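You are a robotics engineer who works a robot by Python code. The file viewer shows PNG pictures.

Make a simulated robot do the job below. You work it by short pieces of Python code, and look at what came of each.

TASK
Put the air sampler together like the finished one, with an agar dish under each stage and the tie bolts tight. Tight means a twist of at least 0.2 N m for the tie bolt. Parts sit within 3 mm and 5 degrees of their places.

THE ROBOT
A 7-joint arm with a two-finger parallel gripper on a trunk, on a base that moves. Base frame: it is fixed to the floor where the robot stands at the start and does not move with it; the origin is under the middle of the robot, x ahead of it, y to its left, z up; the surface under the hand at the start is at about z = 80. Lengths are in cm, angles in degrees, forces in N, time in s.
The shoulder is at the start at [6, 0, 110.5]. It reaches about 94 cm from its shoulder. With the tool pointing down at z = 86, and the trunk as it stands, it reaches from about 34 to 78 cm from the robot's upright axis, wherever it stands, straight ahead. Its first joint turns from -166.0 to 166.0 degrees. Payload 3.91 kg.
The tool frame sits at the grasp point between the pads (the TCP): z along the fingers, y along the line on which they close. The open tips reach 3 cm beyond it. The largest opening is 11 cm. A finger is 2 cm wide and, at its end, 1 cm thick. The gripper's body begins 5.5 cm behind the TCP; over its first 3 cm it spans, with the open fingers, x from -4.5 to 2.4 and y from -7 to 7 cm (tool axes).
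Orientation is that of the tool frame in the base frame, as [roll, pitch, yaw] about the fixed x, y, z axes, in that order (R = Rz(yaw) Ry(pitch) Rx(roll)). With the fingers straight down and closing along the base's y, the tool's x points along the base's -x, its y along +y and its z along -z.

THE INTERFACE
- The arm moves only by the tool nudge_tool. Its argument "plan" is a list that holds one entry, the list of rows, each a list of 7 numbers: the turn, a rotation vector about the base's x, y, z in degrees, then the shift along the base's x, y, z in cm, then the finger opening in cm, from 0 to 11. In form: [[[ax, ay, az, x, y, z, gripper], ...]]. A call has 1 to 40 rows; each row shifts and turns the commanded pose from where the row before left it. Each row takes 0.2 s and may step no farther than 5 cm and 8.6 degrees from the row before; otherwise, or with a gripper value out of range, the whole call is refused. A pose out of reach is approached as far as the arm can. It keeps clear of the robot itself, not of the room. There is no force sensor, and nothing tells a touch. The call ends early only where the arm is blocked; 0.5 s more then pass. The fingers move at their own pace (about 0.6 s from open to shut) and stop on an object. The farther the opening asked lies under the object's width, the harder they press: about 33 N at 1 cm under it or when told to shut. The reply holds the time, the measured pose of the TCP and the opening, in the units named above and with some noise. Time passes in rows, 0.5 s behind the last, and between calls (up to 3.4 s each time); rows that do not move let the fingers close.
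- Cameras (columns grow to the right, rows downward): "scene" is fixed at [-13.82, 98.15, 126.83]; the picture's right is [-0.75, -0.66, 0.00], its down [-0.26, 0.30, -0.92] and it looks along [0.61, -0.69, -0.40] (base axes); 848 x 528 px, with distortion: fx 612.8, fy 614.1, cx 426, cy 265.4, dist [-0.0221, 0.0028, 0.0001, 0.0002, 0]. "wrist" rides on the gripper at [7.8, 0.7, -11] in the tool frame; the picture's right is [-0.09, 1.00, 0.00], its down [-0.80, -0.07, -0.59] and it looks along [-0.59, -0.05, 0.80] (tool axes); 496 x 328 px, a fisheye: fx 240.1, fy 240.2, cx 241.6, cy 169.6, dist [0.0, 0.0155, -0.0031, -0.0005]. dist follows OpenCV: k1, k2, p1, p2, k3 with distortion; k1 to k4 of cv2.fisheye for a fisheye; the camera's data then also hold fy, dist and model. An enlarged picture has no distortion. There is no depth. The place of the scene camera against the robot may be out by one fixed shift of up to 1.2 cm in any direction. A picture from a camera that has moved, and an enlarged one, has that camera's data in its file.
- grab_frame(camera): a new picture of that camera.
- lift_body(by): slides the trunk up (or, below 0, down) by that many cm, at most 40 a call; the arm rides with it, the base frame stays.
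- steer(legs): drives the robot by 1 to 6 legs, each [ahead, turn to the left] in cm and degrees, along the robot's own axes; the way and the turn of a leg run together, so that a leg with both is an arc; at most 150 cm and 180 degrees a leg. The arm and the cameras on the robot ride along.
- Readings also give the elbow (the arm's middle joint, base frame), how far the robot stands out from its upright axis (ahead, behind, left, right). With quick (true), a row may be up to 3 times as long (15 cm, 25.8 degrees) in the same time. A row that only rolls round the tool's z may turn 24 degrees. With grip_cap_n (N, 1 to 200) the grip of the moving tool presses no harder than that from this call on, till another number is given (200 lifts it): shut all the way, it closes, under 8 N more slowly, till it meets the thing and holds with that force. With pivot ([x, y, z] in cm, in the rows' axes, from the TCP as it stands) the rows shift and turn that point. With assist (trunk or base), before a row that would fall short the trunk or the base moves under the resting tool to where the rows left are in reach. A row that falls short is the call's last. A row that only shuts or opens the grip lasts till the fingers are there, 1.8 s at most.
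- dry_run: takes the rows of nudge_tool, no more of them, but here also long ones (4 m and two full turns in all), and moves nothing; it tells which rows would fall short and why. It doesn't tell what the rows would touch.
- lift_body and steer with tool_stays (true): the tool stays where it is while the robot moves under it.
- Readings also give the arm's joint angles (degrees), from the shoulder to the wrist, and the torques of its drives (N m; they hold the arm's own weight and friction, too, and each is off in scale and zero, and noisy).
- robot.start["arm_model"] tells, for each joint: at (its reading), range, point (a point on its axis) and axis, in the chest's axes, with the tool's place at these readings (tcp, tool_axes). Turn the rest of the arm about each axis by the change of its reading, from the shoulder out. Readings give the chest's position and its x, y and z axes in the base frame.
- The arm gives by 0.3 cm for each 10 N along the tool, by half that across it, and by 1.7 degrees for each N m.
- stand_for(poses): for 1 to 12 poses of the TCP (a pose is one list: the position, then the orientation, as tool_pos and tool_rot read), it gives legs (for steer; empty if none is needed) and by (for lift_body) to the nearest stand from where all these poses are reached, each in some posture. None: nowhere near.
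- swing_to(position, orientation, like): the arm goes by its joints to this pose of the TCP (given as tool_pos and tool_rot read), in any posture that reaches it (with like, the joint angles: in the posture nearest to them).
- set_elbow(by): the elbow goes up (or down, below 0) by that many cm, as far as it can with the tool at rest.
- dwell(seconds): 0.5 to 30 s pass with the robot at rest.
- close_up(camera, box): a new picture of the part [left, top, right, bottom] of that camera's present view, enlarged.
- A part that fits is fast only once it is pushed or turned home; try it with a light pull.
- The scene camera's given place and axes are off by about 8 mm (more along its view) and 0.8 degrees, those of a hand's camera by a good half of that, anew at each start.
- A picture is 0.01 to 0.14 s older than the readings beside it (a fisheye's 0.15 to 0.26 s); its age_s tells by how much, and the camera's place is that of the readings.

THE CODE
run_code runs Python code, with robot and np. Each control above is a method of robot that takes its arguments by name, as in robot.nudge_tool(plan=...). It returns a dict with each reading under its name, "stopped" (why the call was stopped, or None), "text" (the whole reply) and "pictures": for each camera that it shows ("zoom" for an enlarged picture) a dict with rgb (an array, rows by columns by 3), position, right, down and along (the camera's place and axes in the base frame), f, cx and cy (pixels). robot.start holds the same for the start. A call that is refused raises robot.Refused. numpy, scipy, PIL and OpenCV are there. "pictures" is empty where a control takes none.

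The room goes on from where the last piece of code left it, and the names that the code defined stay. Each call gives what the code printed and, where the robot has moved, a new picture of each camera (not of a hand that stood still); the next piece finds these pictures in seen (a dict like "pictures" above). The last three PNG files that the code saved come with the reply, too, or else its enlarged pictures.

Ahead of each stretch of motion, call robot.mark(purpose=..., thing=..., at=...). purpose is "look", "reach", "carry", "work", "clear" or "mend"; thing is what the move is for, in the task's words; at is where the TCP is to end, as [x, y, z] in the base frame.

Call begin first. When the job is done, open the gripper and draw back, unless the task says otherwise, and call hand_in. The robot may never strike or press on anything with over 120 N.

Request:
begin()

```text
The code runs in /workdir/runs/start0.
time: 0.0
tool_pos: [31.71, 26.34, 117.63]
tool_rot: [-179.9, 0.0, 180.0]
finger_gap: 10.98
joint angles: [-44.1, -0.9, 1.3, 114.5, 0.0, 66.4, 45.5]
joint torques: [-0.02, -9.53, 0.15, -8.55, 0.05, 0.04, -0.03]
elbow: [8.14, 2.33, 148.6]
trunk travel left (down, up): [-55.0, 6.0]
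robot x, y, heading: [-0.07, 0.22, 0.4]
stands out: [37.3, 25.0, 33.2, 25.8]
chest position: [0.07, 0.07, 110.42]
chest axes: [[1.0, 0.0, 0.0], [0.0, 1.0, -0.0001], [0.0, 0.0001, 1.0]]
at 0 s; pictures: scene, wrist
```

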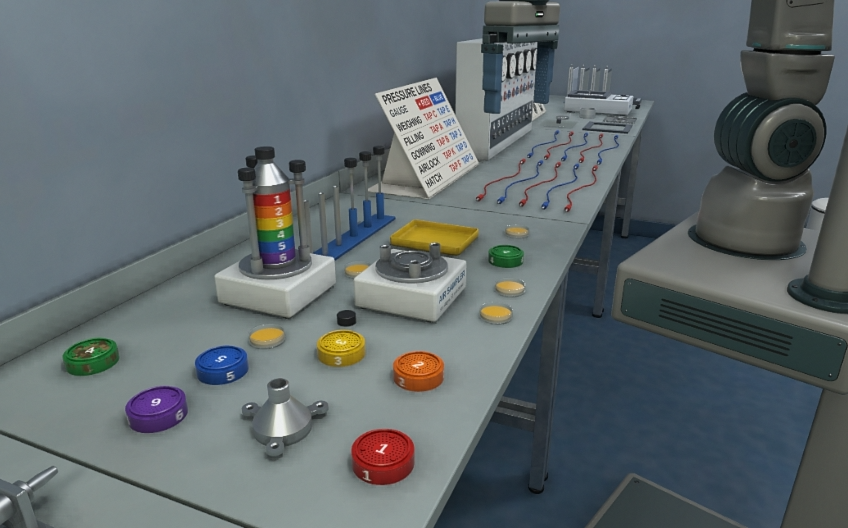

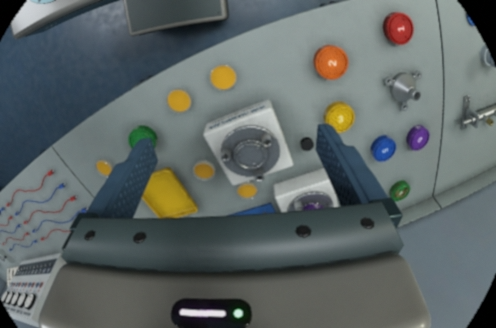

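```python
import json
print(robot.start.keys())
for k,v in robot.start.items():
    if k not in('pictures',): print(k, v)
for c,p in robot.start['pictures'].items():
    print(c,{k:v for k,v in p.items() if k!='rgb'})
from PIL import Image
def zoom(cam,box,name):
    r=robot.close_up(camera=cam,box=box)
    p=r['pictures']['zoom']
    Image.fromarray(p['rgb']).save(name)
    return p
z1=zoom('scene',[200,130,400,330],'z1.png')
z2=zoom('scene',[330,205,540,335],'z2.png')
print({k:v for k,v in z1.items() if k!='rgb'}, z1['rgb'].shape)
z3=zoom('scene',[50,300,450,500],'z3.png')
```

```text
dict_keys(['stopped', 'text', 'time', 'tool_pos', 'tool_rot', 'finger_gap', 'joint angles', 'joint torques', 'elbow', 'trunk travel left (down, up)', 'robot x, y, heading', 'stands out', 'chest position', 'chest axes', 'pictures', 'arm_model'])
stopped None
text time: 0.0
tool_pos: [31.71, 26.34, 117.63]
tool_rot: [-179.9, 0.0, 180.0]
finger_gap: 10.98
joint angles: [-44.1, -0.9, 1.3, 114.5, 0.0, 66.4, 45.5]
joint torques: [-0.02, -9.53, 0.15, -8.55, 0.05, 0.04, -0.03]
elbow: [8.14, 2.33, 148.6]
trunk travel left (down, up): [-55.0, 6.0]
robot x, y, heading: [-0.07, 0.22, 0.4]
stands out: [37.3, 25.0, 33.2, 25.8]
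chest position: [0.07, 0.07, 110.42]
chest axes: [[1.0, 0.0, 0.0], [0.0, 1.0, -0.0001], [0.0, 0.0001, 1.0]]
time 0.0
tool_pos [31.71, 26.34, 117.63]
tool_rot [-179.9, 0.0, 180.0]
finger_gap 10.98
joint angles [-44.1, -0.9, 1.3, 114.5, 0.0, 66.4, 45.5]
joint torques [-0.02, -9.53, 0.15, -8.55, 0.05, 0.04, -0.03]
elbow [8.14, 2.33, 148.6]
trunk travel left (down, up) [-55.0, 6.0]
robot x, y, heading [-0.07, 0.22, 0.4]
stands out [37.3, 25.0, 33.2, 25.8]
chest position [0.07, 0.07, 110.42]
chest axes [[1.0, 0.0, 0.0], [0.0, 1.0, -0.0001], [0.0, 0.0001, 1.0]]
arm_model {'at': [-44.11, -0.95, 1.35, 114.52, 0.02, 66.42, 45.46], 'range': [[-164.0, 164.0], [-84.0, 118.0], [-147.0, 147.0], [2.0, 147.0], [-164.0, 164.0], [-115.0, 115.0], [-172.0, 172.0]], 'point': [[6.0, -0.01, -15.99], [6.0, -0.02, 0.01], [5.86, -0.15, 11.4], [8.2, 2.24, 38.06], [16.46, 10.63, 37.05], [31.76, 26.18, 27.54], [31.76, 26.18, 20.54]], 'axis': [[0.0, 0.0001, -1.0], [-0.6961, 0.7179, 0.0001], [-0.0119, -0.0116, 0.9999], [-0.7128, 0.7014, -0.0003], [0.6429, 0.6533, -0.3998], [-0.7127, 0.7015, 0.0001], [0.0001, 0.0002, -1.0]], 'slides': [False, False, False, False, False, False, False], 'tcp': [31.76, 26.18, 7.04], 'tool_axes': [[-1.0, 0.0, -0.0001], [0.0, 1.0, 0.0002], [0.0001, 0.0002, -1.0]]}
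scene {'position': array([-13.82,  98.15, 126.83]), 'right': array([-0.7496, -0.6619,  0.    ]), 'down': array([-0.2635,  0.2984, -0.9173]), 'along': array([ 0.6072, -0.6876, -0.3981]), 'f': 612.8, 'cx': 426.0, 'cy': 265.4, 'fy': 614.1, 'dist': array([-0.0221,  0.0028,  0.0001,  0.0002,  0.    ]), 'model': 'radial', 'age_s': 0.055}
wrist {'position': array([ 23.95,  26.97, 128.48]), 'right': array([ 8.720e-02,  9.962e-01, -9.000e-04]), 'down': array([ 0.8009, -0.0696,  0.5946]), 'along': array([ 0.5923, -0.0526, -0.804 ]), 'f': 240.1, 'cx': 241.6, 'cy': 169.6, 'fy': 240.2, 'dist': array([ 0.    ,  0.0155, -0.0031, -0.0005]), 'model': 'fisheye', 'age_s': 0.228}
{'position': array([-13.82,  98.15, 126.83]), 'right': array([-0.7496, -0.6619,  0.    ]), 'down': array([-0.2635,  0.2984, -0.9173]), 'along': array([ 0.6072, -0.6876, -0.3981]), 'f': 1611.2, 'cx': 756.4, 'cy': 356.7, 'age_s': 0.055} (527, 848, 3)
at 0 s; pictures: z1.png, z2.png, z3.png
```

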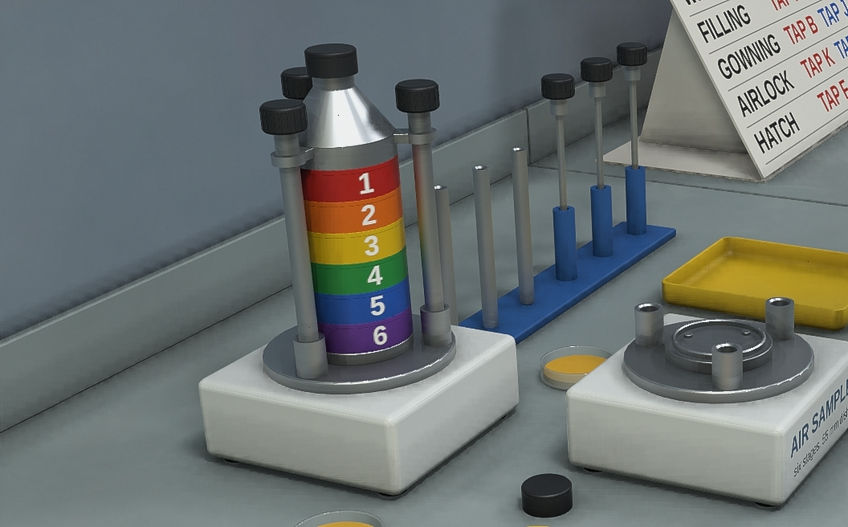

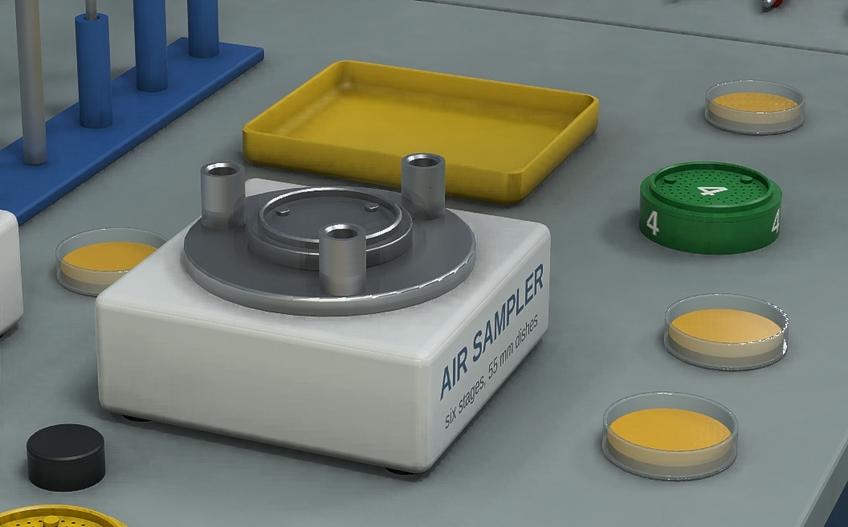

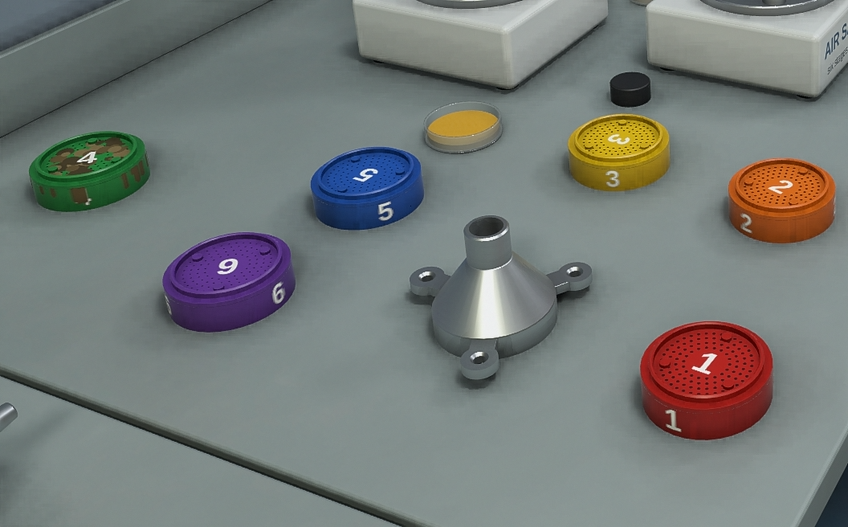

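```python
z1=zoom('scene',[215,135,345,225],'z1.png')
z2=zoom('scene',[215,210,345,300],'z2.png')
z3=zoom('scene',[290,135,410,265],'z3.png')
```

```text
at 0 s; pictures: z1.png, z2.png, z3.png
```

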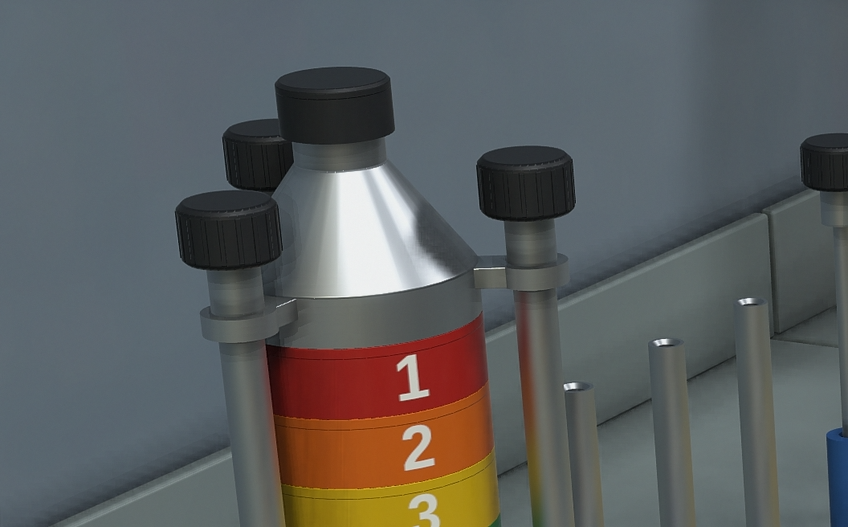

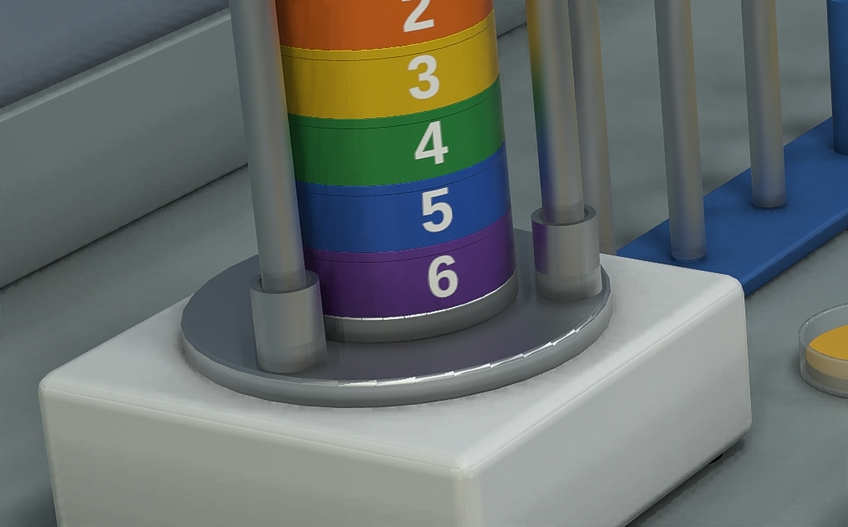

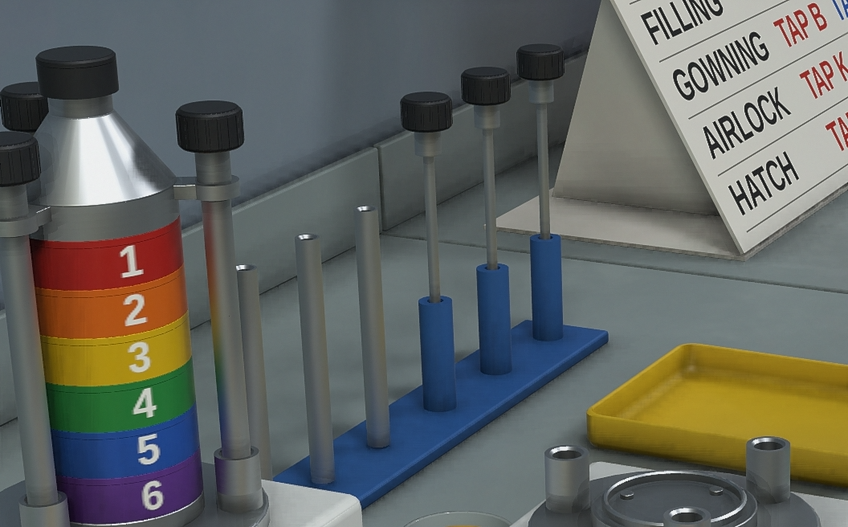

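```python
w1=zoom('wrist',[180,80,340,220],'z1.png')
w2=zoom('wrist',[290,0,450,210],'z2.png')
w3=zoom('wrist',[80,50,260,230],'z3.png')
for w in (w1,w2,w3): print({k:v for k,v in w.items() if k!='rgb'}, w['rgb'].shape)
```

```text
{'position': array([ 23.95,  26.97, 128.48]), 'right': array([ 8.720e-02,  9.962e-01, -9.000e-04]), 'down': array([ 0.8009, -0.0696,  0.5946]), 'along': array([ 0.5923, -0.0526, -0.804 ]), 'f': 677.3, 'cx': 186.4, 'cy': 312.3, 'age_s': 0.228} (496, 496, 3)
{'position': array([ 23.95,  26.97, 128.48]), 'right': array([ 8.720e-02,  9.962e-01, -9.000e-04]), 'down': array([ 0.8009, -0.0696,  0.5946]), 'along': array([ 0.5923, -0.0526, -0.804 ]), 'f': 336.9, 'cx': -44.3, 'cy': 418.7, 'age_s': 0.228} (496, 496, 3)
{'position': array([ 23.95,  26.97, 128.48]), 'right': array([ 8.720e-02,  9.962e-01, -9.000e-04]), 'down': array([ 0.8009, -0.0696,  0.5946]), 'along': array([ 0.5923, -0.0526, -0.804 ]), 'f': 513.4, 'cx': 452.8, 'cy': 337.3, 'age_s': 0.228} (496, 496, 3)
at 0 s; pictures: z1.png, z2.png, z3.png
```

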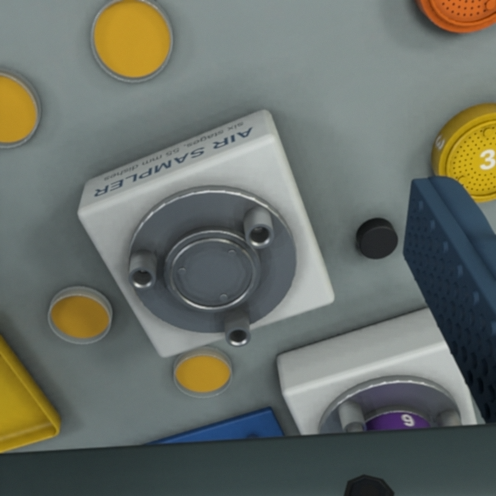

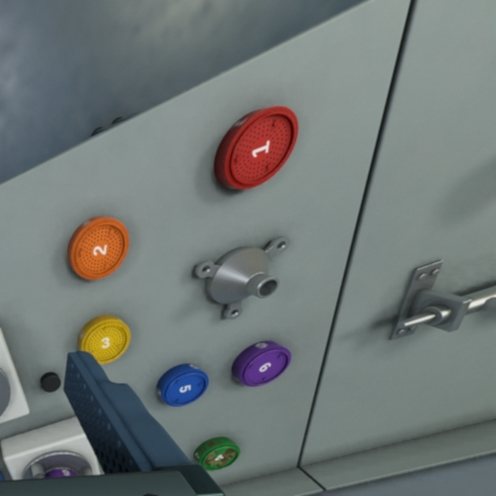

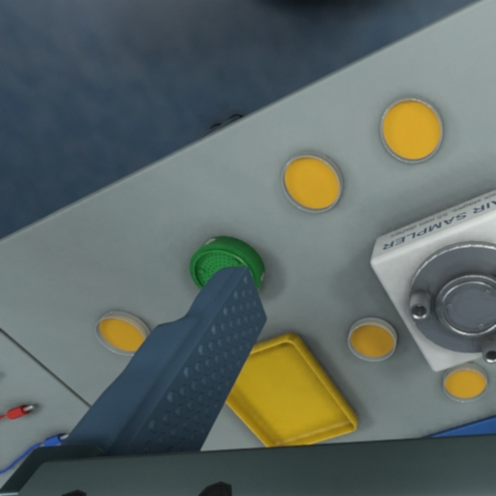

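```python
import cv2, pickle, os
from scipy.spatial.transform import Rotation as Rot
from scipy.optimize import least_squares
np.set_printoptions(precision=3,suppress=True,linewidth=150)
def camR(p): return np.stack([p['right'],p['down'],p['along']],1)
def raycam(p,uv):
    uv=np.atleast_2d(np.array(uv,float))
    fy=p.get('fy',p['f'])
    K=np.array([[p['f'],0,p['cx']],[0,fy,p['cy']],[0,0,1]])
    if p.get('model')=='fisheye':
        xy=cv2.fisheye.undistortPoints(uv[:,None,:],K,np.array(p['dist'],float))[:,0]
    elif p.get('model')=='radial':
        xy=cv2.undistortPoints(uv[:,None,:],K,np.array(p['dist'],float))[:,0]
    else:
        xy=np.stack([(uv[:,0]-p['cx'])/p['f'],(uv[:,1]-p['cy'])/fy],1)
    d=np.c_[xy,np.ones(len(xy))]
    return d/np.linalg.norm(d,axis=1)[:,None]
def ray(p,uv): return raycam(p,uv)@camR(p).T
def onz(p,uv,z):
    d=ray(p,uv); o=np.array(p['position'])
    return o+d*((z-o[2])/d[:,2])[:,None]
def proj(p,X):
    X=np.atleast_2d(X); c=(X-p['position'])@camR(p)
    fy=p.get('fy',p['f'])
    x=c[:,0]/c[:,2]; y=c[:,1]/c[:,2]
    if p.get('model')=='fisheye':
        r=np.hypot(c[:,0],c[:,1]); th=np.arctan2(r,c[:,2]); k=p['dist']
        td=th*(1+k[0]*th**2+k[1]*th**4+k[2]*th**6+k[3]*th**8)
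        x=c[:,0]/np.maximum(r,1e-9)*td; y=c[:,1]/np.maximum(r,1e-9)*td
    elif p.get('model')=='radial':
        k=p['dist']; r2=x*x+y*y; g=1+k[0]*r2+k[1]*r2**2+k[4]*r2**3
        x,y=x*g+2*k[2]*x*y+k[3]*(r2+2*x*x), y*g+k[2]*(r2+2*y*y)+2*k[3]*x*y
    return np.stack([p['f']*x+p['cx'],fy*y+p['cy']],1)
def tri(obs):
    A=np.zeros((3,3));b=np.zeros(3)
    for p,uv in obs:
        d=ray(p,uv)[0];M=np.eye(3)-np.outer(d,d);A+=M;b+=M@p['position']
    X=np.linalg.solve(A,b)
    return X,[float(np.linalg.norm(np.cross(X-p['position'],ray(p,uv)[0]))) for p,uv in obs]
S0=robot.start['pictures']['scene'];W0=robot.start['pictures']['wrist']
pts={'s1':((383,447),(399,27)),'s2':((419,364),(331,62)),'s3':((341,342),(340,117)),'s5':((221,358),(384,148)),'s6':((156,402),(418,137)),
's4bad':((90,350),(401,190)),'s4':((506,251),(143,139)),'dA':((496,312),(223,76)),'dB':((510,287),(179,100)),'dC':((517,230),(105,168)),'dD':((358,269),(247,190)),'cap':((346,314),(307,144)),'cone':((279,383),(416,95)),'base':((411,258),(249,154))}
for k,(a,b) in pts.items():
    X,e=tri([(S0,a),(W0,b)]);print(k,X,np.round(e,2))
print('dE',onz(W0,(204,171),80.8),'dF',onz(S0,(267,335),80.8))
for uv in [(307,201),(321,193),(335,186),(351,160),(365,153),(379,147)]:
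    print(uv,[onz(S0,uv,z)[0] for z in (92,95)])
print([onz(S0,uv,80.8)[0] for uv in [(325,254),(339,245),(354,234),(368,226),(381,218)]])
```

```text
s1 [25.271 60.298 81.08 ] [0.58 0.58]
s2 [34.099 44.627 80.678] [0.51 0.51]
s3 [46.819 47.766 80.521] [0.45 0.45]
s5 [55.934 62.027 80.602] [0.46 0.46]
s6 [52.896 73.046 80.586] [0.47 0.47]
s4bad [71.965 73.527 80.657] [0.38 0.38]
s4 [49.157  1.12  80.11 ] [0.9 0.9]
dA [36.654 22.343 79.06 ] [0.73 0.73]
dB [41.004 11.833 78.551] [0.71 0.71]
dC [ 57.881 -15.862  77.872] [0.72 0.72]
dD [68.442 24.691 78.326] [0.32 0.32]
cap [54.109 40.376 79.647] [0.43 0.43]
cone [38.989 64.17  85.404] [0.25 0.25]
base [52.306 26.36  85.52 ] [0.64 0.64]
dE [[58.695 14.442 80.8  ]] dF [[56.946 54.007 80.8  ]]
(307, 201) [array([76.272, 30.029, 92.   ]), array([68.512, 35.896, 95.   ])]
(321, 193) [array([78.337, 24.932, 92.   ]), array([70.399, 31.239, 95.   ])]
(335, 186) [array([80.021, 19.88 , 92.   ]), array([71.938, 26.621, 95.   ])]
(351, 160) [array([93.98 ,  2.885, 92.   ]), array([84.695, 11.091, 95.   ])]
(365, 153) [array([96.742, -4.255, 92.   ]), array([87.219,  4.565, 95.   ])]
(379, 147) [array([ 98.932, -11.255,  92.   ]), array([89.221, -1.832, 95.   ])]
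[array([75.053, 27.609, 80.8  ]), array([76.64 , 22.584, 80.8  ]), array([79.084, 16.221, 80.8  ]), array([80.497, 10.754, 80.8  ]), array([82.186,  5.04 , 80.8  ])]
at 0 s; pictures: none, as the robot has not moved
```

```python
for z in (78,80):
    print(z,onz(S0,[(436,527),(590,222),(653,101),(0,435),(260,527)],z))
print(onz(W0,[(130,93),(200,50),(300,15)],79))
poses=[[53,73,84,180,0,180],[25,60,84,180,0,180],[58,-16,83,180,0,180],[82,5,100,180,0,180],[75,27,92,180,0,180],[52,26,120,180,0,180],[37,22,83,180,0,180]]
r=robot.stand_for(poses=poses);print(r)
z1=zoom('scene',[540,150,848,528],'z1.png')
z2=zoom('scene',[440,0,600,120],'z2.png')
z3=zoom('wrist',[0,0,496,328],'z3.png')
```

```text
78 [[  15.976   62.884   78.   ]
 [  48.461  -31.727   78.   ]
 [ 114.911 -228.885   78.   ]
 [  65.348   87.822   78.   ]
 [  29.303   74.726   78.   ]]
80 [[  14.755   64.328   80.   ]
 [  45.91   -26.407   80.   ]
 [ 109.638 -215.49    80.   ]
 [  62.105   88.245   80.   ]
 [  27.537   75.685   80.   ]]
[[36.666  0.371 79.   ]
 [29.898 18.008 79.   ]
 [24.119 38.321 79.   ]]
{'stopped': None, 'text': 'legs: None\nby: None', 'legs': None, 'by': None, 'pictures': {}}
at 0 s; pictures: scene, wrist, z1.png, z2.png, z3.png
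```

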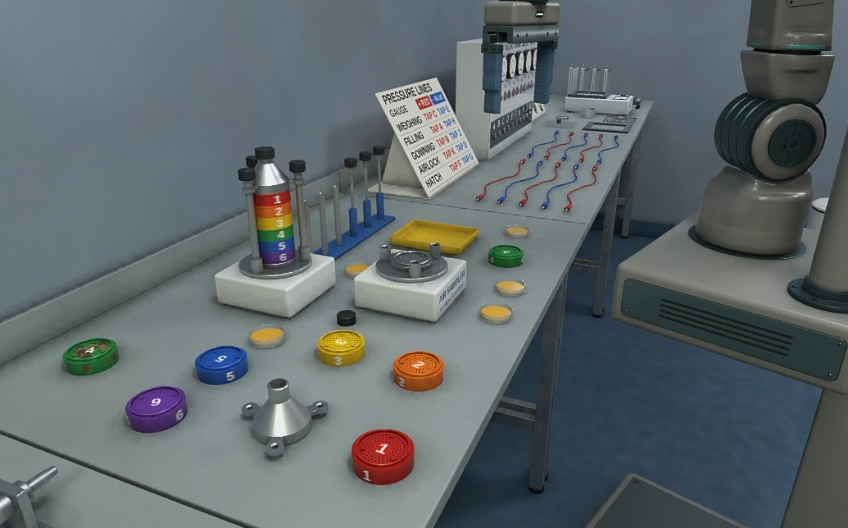

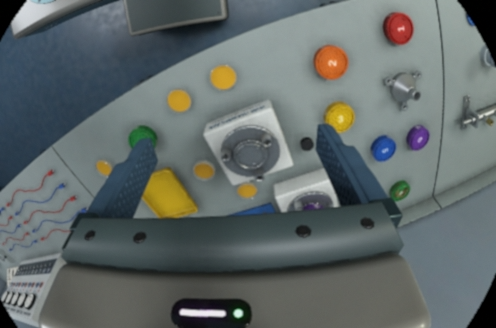

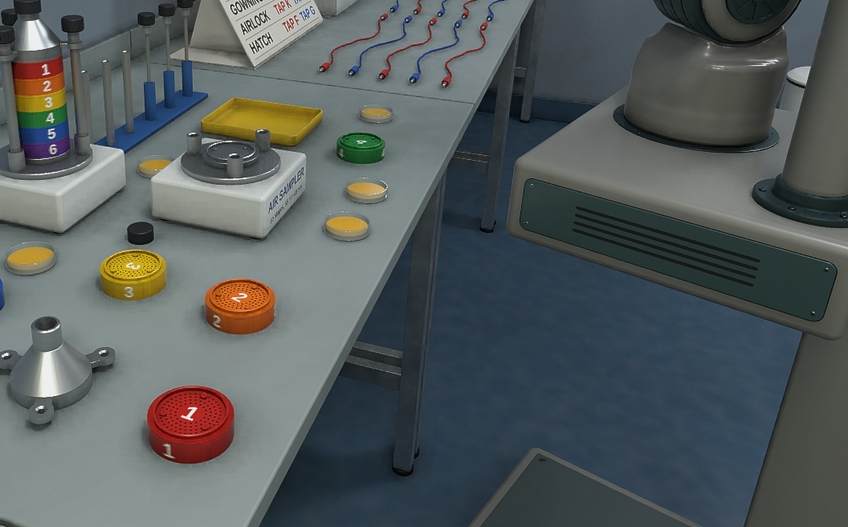

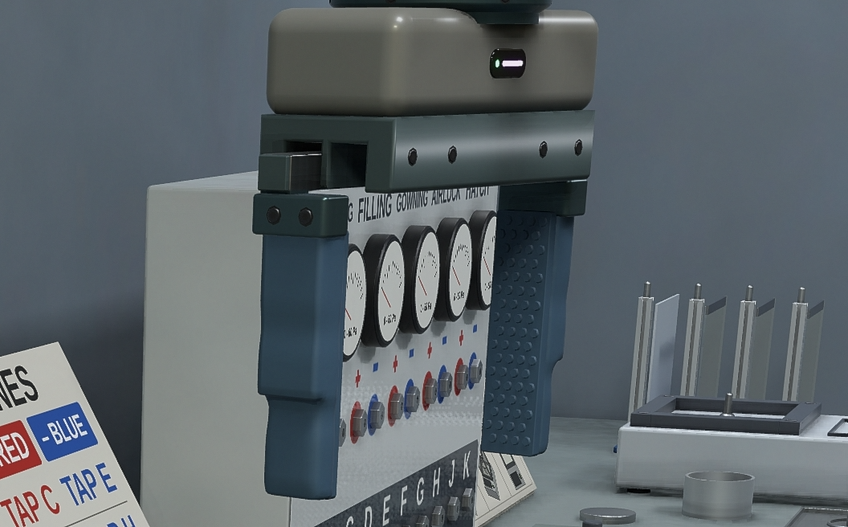

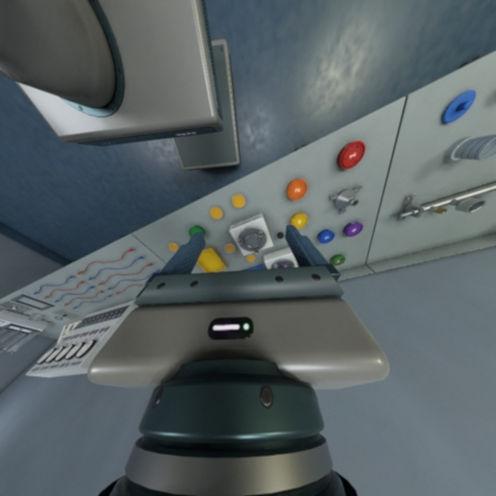

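```python
WZ=z3; SZ=z1
print('leg',onz(S0,[(538,492),(598,316)],0))
# torso front-left top corner
print(tri([(SZ,(517,162)),(WZ,(216,119))]))
print(tri([(SZ,(510,236)),(WZ,(222,128))]))
print(tri([(SZ,(535,449)),(WZ,(240,165))]))
print(tri([(SZ,(760,190)),(WZ,(216,119))]))
def showbig(p,name,box=None,s=2):
    im=Image.fromarray(p['rgb'])
    if box: im=im.crop(box)
    im=im.resize((int(im.width*s),int(im.height*s)),Image.LANCZOS); im.save(name)
showbig(WZ,'a.png',(0,0,300,250),3)
for poses in ([[53,73,84,180,0,180],[52,26,110,180,0,180],[58,-16,83,180,0,180]],[[53,73,84,180,0,180],[52,26,110,180,0,180],[58,-16,83,180,0,180],[85,3,100,180,0,180]],[[53,73,84,180,0,180],[52,26,110,180,0,180],[58,-16,83,180,0,180],[85,3,100,180,0,180],[41,12,82,180,0,180]],[[52,26,120,180,0,180]]):
    print(robot.stand_for(poses=poses)['text'])
```

```text
leg [[  50.159  -21.927    0.   ]
 [  86.481 -129.131   -0.   ]]
(array([16.944, 21.425, 93.036]), [0.9202560708334516, 0.9202537012304093])
(array([16.762, 21.134, 84.482]), [0.8770974597385313, 0.8770981062267301])
(array([18.445, 20.812, 56.926]), [6.5862440507152336, 6.586305759433286])
(array([ 6.312, 18.162, 91.655]), [9.52897864249931, 9.528903438792234])
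legs: [[0.0, 56.3], [27.04, 0.0], [0.0, -56.3]]
by: 0.0
legs: [[0.0, 33.7], [27.04, 0.0], [0.0, -18.7]]
by: 0.0
legs: [[0.0, 59.0], [43.73, 0.0], [0.0, -74.0]]
by: 0.0
legs: [[7.5, 0.0]]
by: 0.0
at 0 s; pictures: scene, wrist, a.png
```

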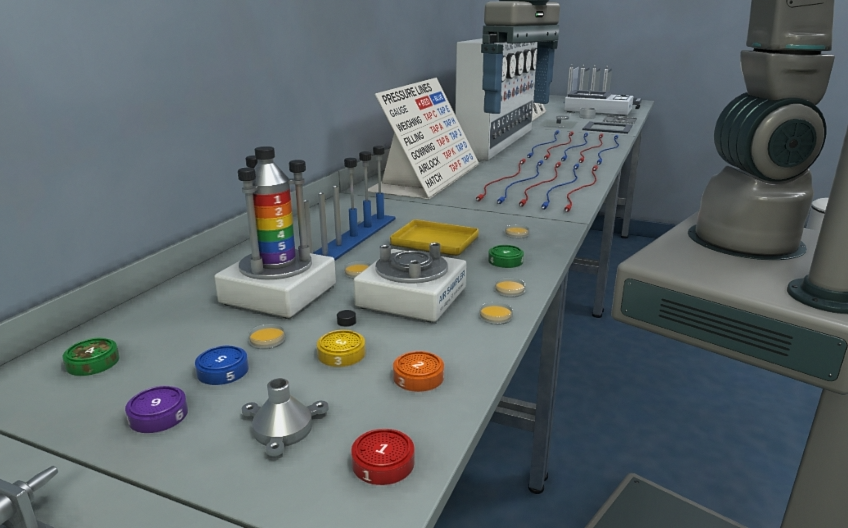

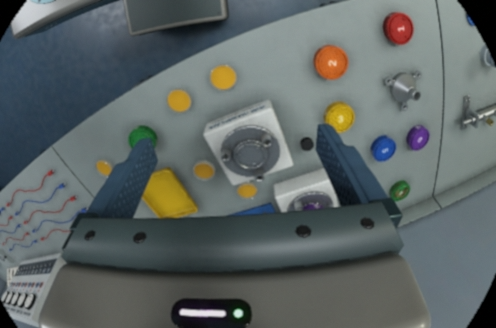

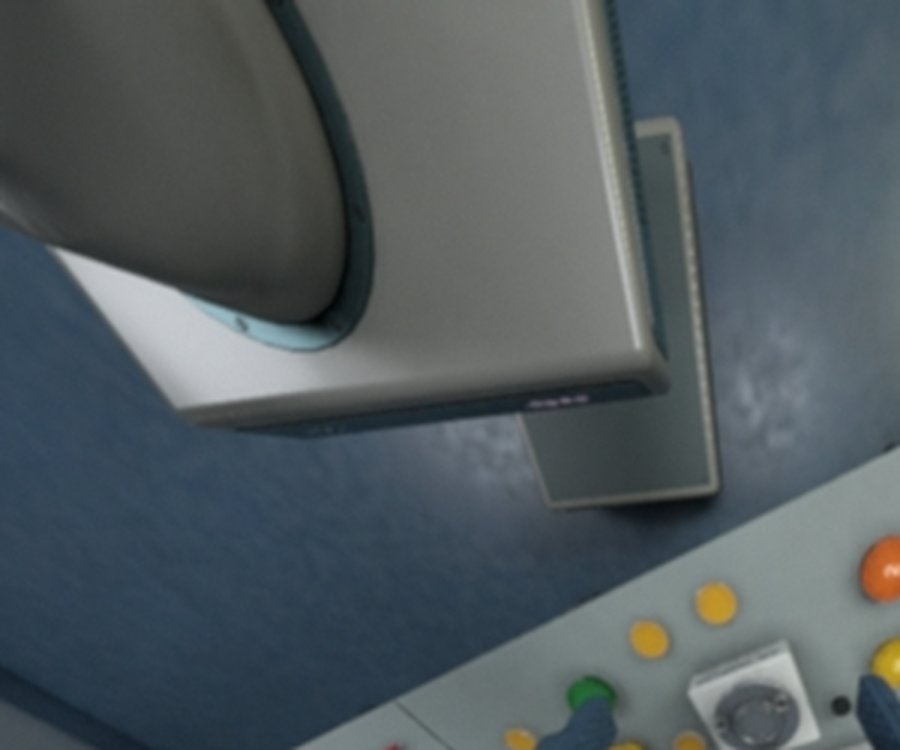

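```python
def zs(cam,c,w,h=None):
    h=h or (w*528/848 if cam=='scene' else w)
    W,H=(848,528) if cam=='scene' else (496,328)
    l=min(max(c[0]-w/2,0),W-w);t=min(max(c[1]-h/2,0),H-h)
    return robot.close_up(camera=cam,box=[l,t,l+w,t+h])['pictures']['zoom']
def save(p,name,s=1,box=None):
    im=Image.fromarray(p['rgb'] if isinstance(p,dict) else p)
    if box: im=im.crop(box)
    if s!=1: im=im.resize((int(im.width*s),int(im.height*s)),Image.LANCZOS)
    im.save(name)
SC={}
for k,c in {'s1':(383,455),'s2':(419,370),'s3':(341,348),'s5':(221,364),'s6':(156,408),'s4bad':(90,356),'s4':(506,255),'dA':(496,312),'dB':(510,287),'dC':(517,230),'dD':(358,269),'dF':(267,336),'cap':(346,318),'cone':(284,418),'base':(411,270),'tubes':(325,225),'boltsT':(365,175),'boltsB':(365,215),'finT':(272,185),'finB':(275,255),'grip':(520,75)}.items():
    SC[k]=zs('scene',c,142)
print(SC['s1']['f'])
save(SC['base'],'a.png',1.5);save(SC['cone'],'b.png',1.5);save(SC['s6'],'c.png',1.5)
```

```text
3629.7
at 0 s; pictures: a.png, b.png, c.png
```

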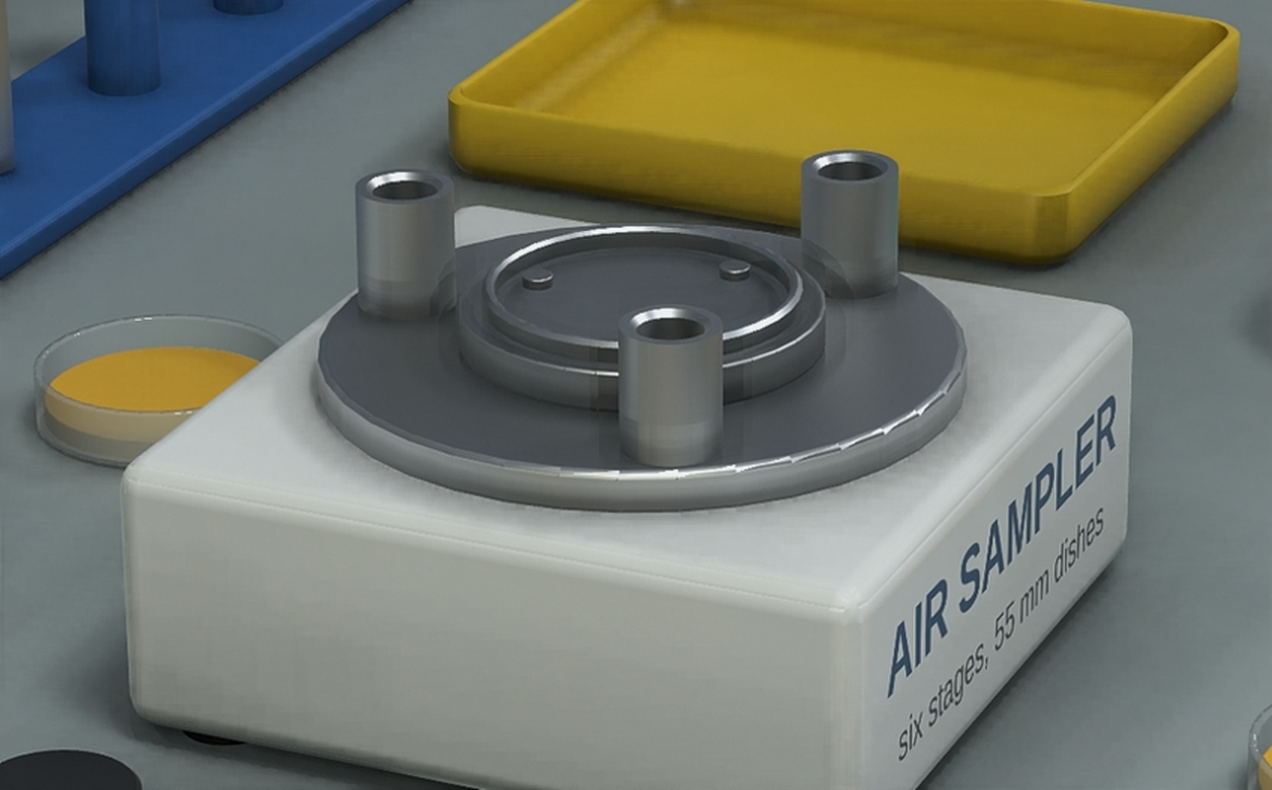

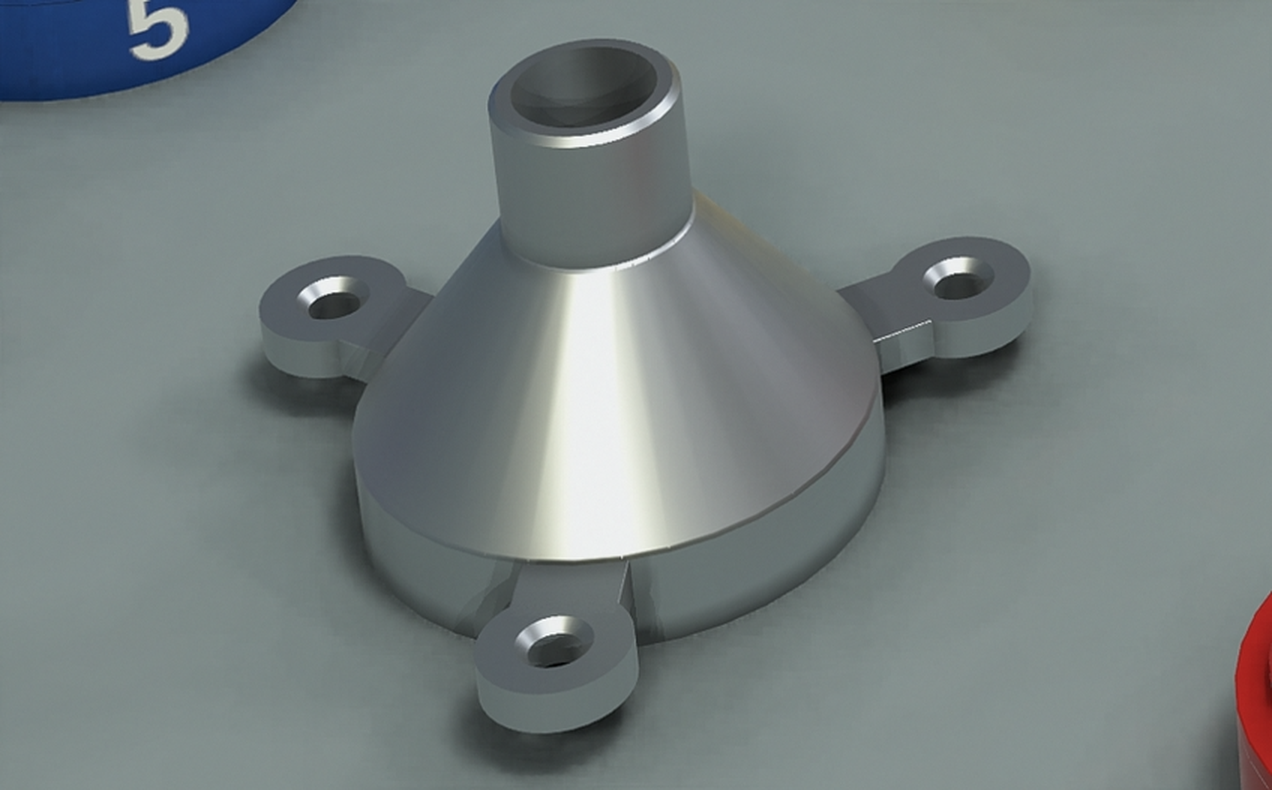

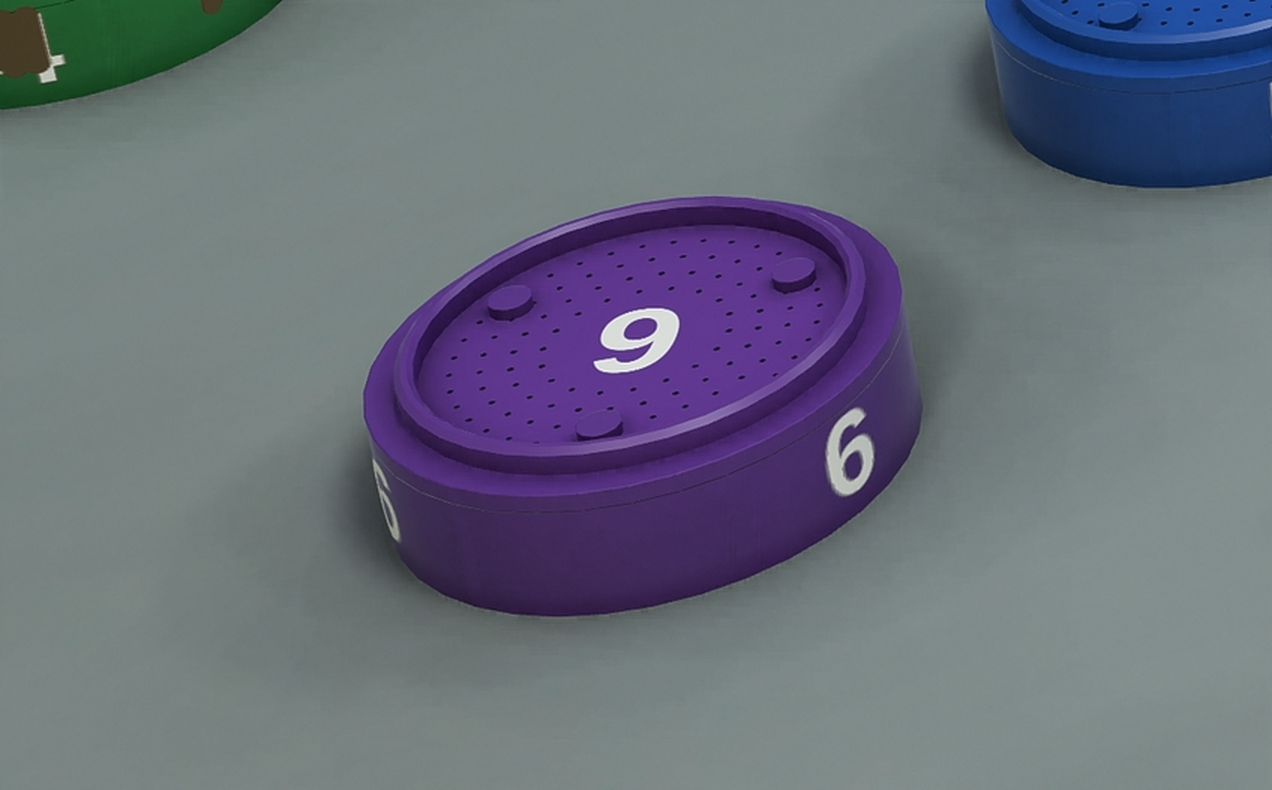

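```python
save(SC['dA'],'a.png',1.5);save(SC['cap'],'b.png',1.5);save(SC['boltsT'],'c.png',1.5)
```

```text
at 0 s; pictures: a.png, b.png, c.png
```

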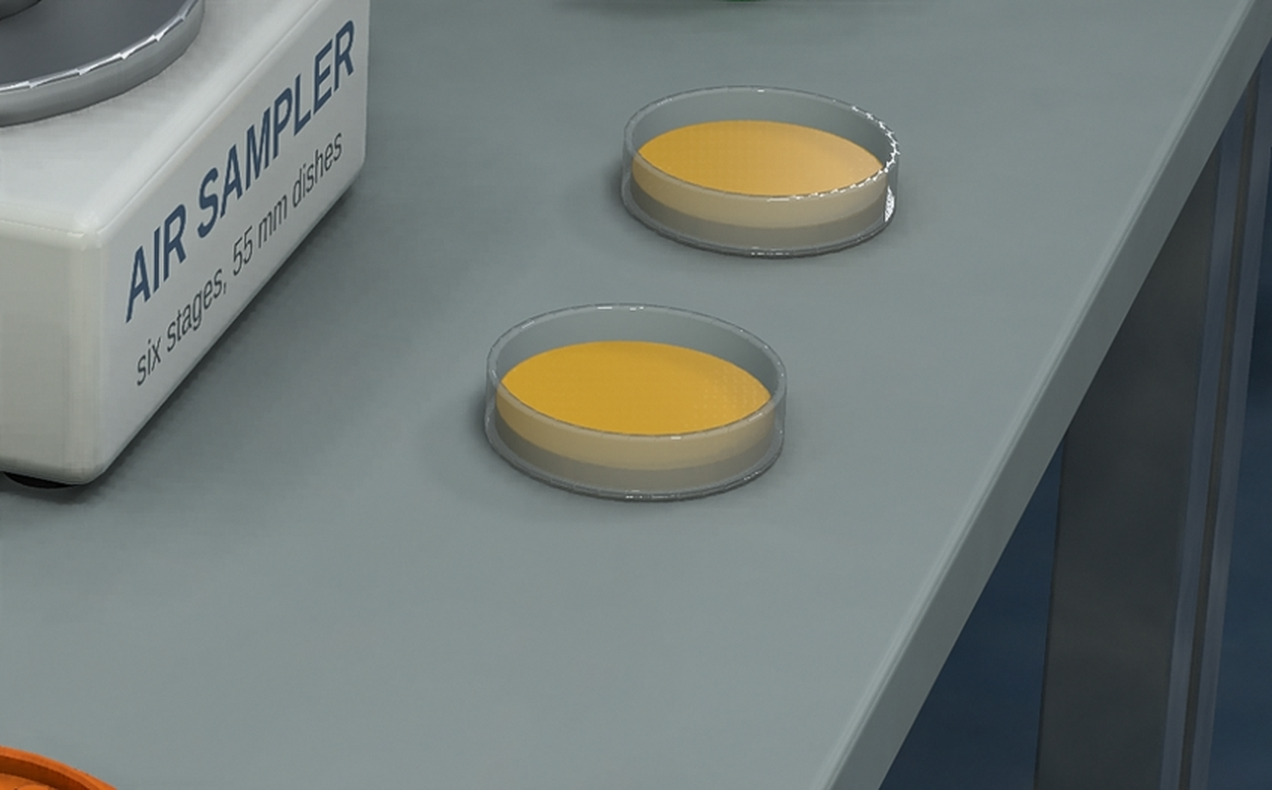

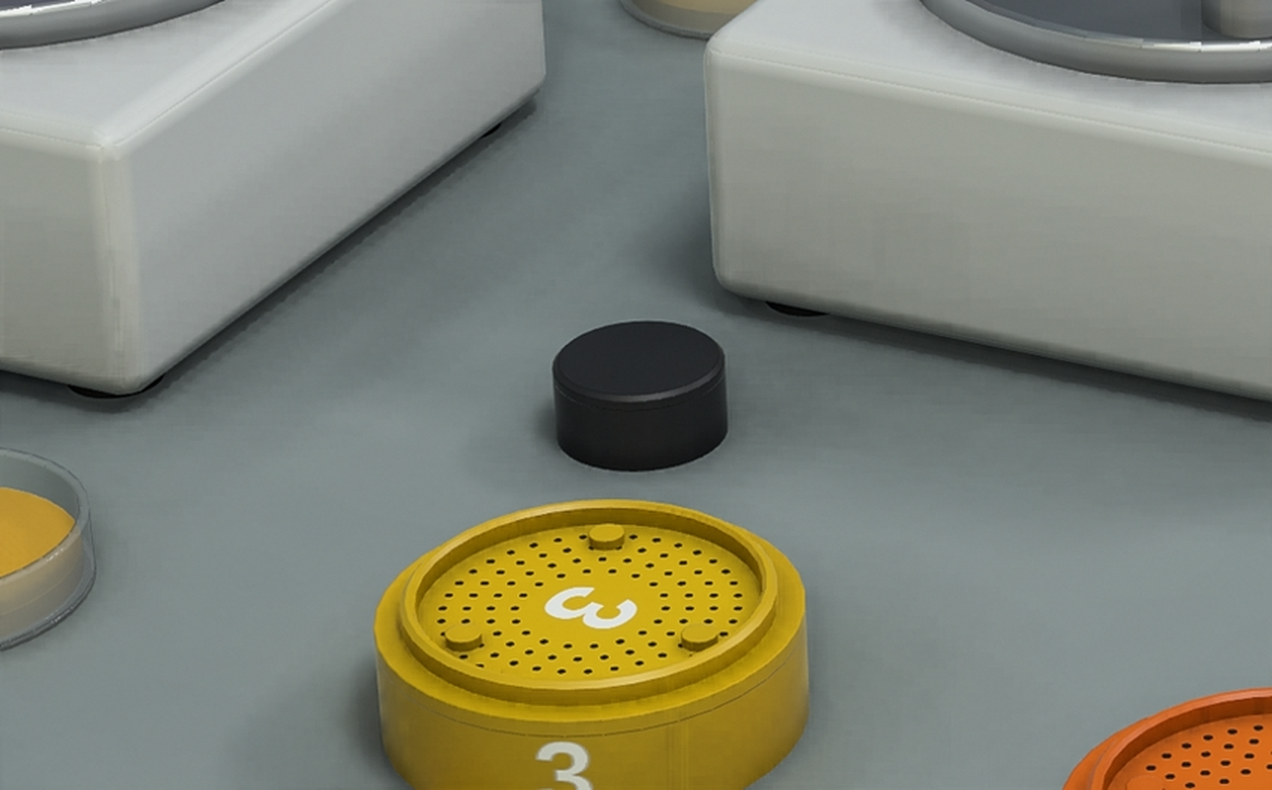

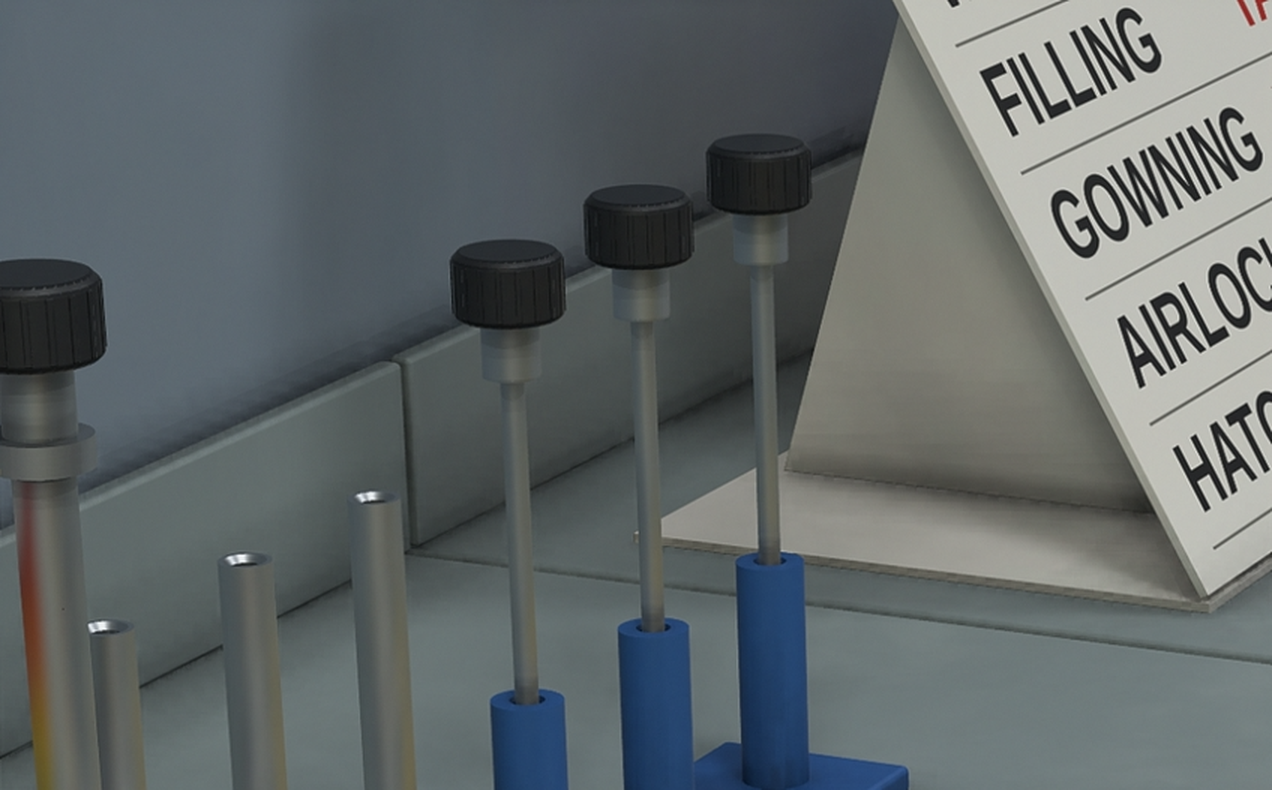

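```python
save(SC['tubes'],'a.png',1.5);save(SC['finT'],'b.png',1.5);save(SC['finB'],'c.png',1.5)
```

```text
at 0 s; pictures: a.png, b.png, c.png
```

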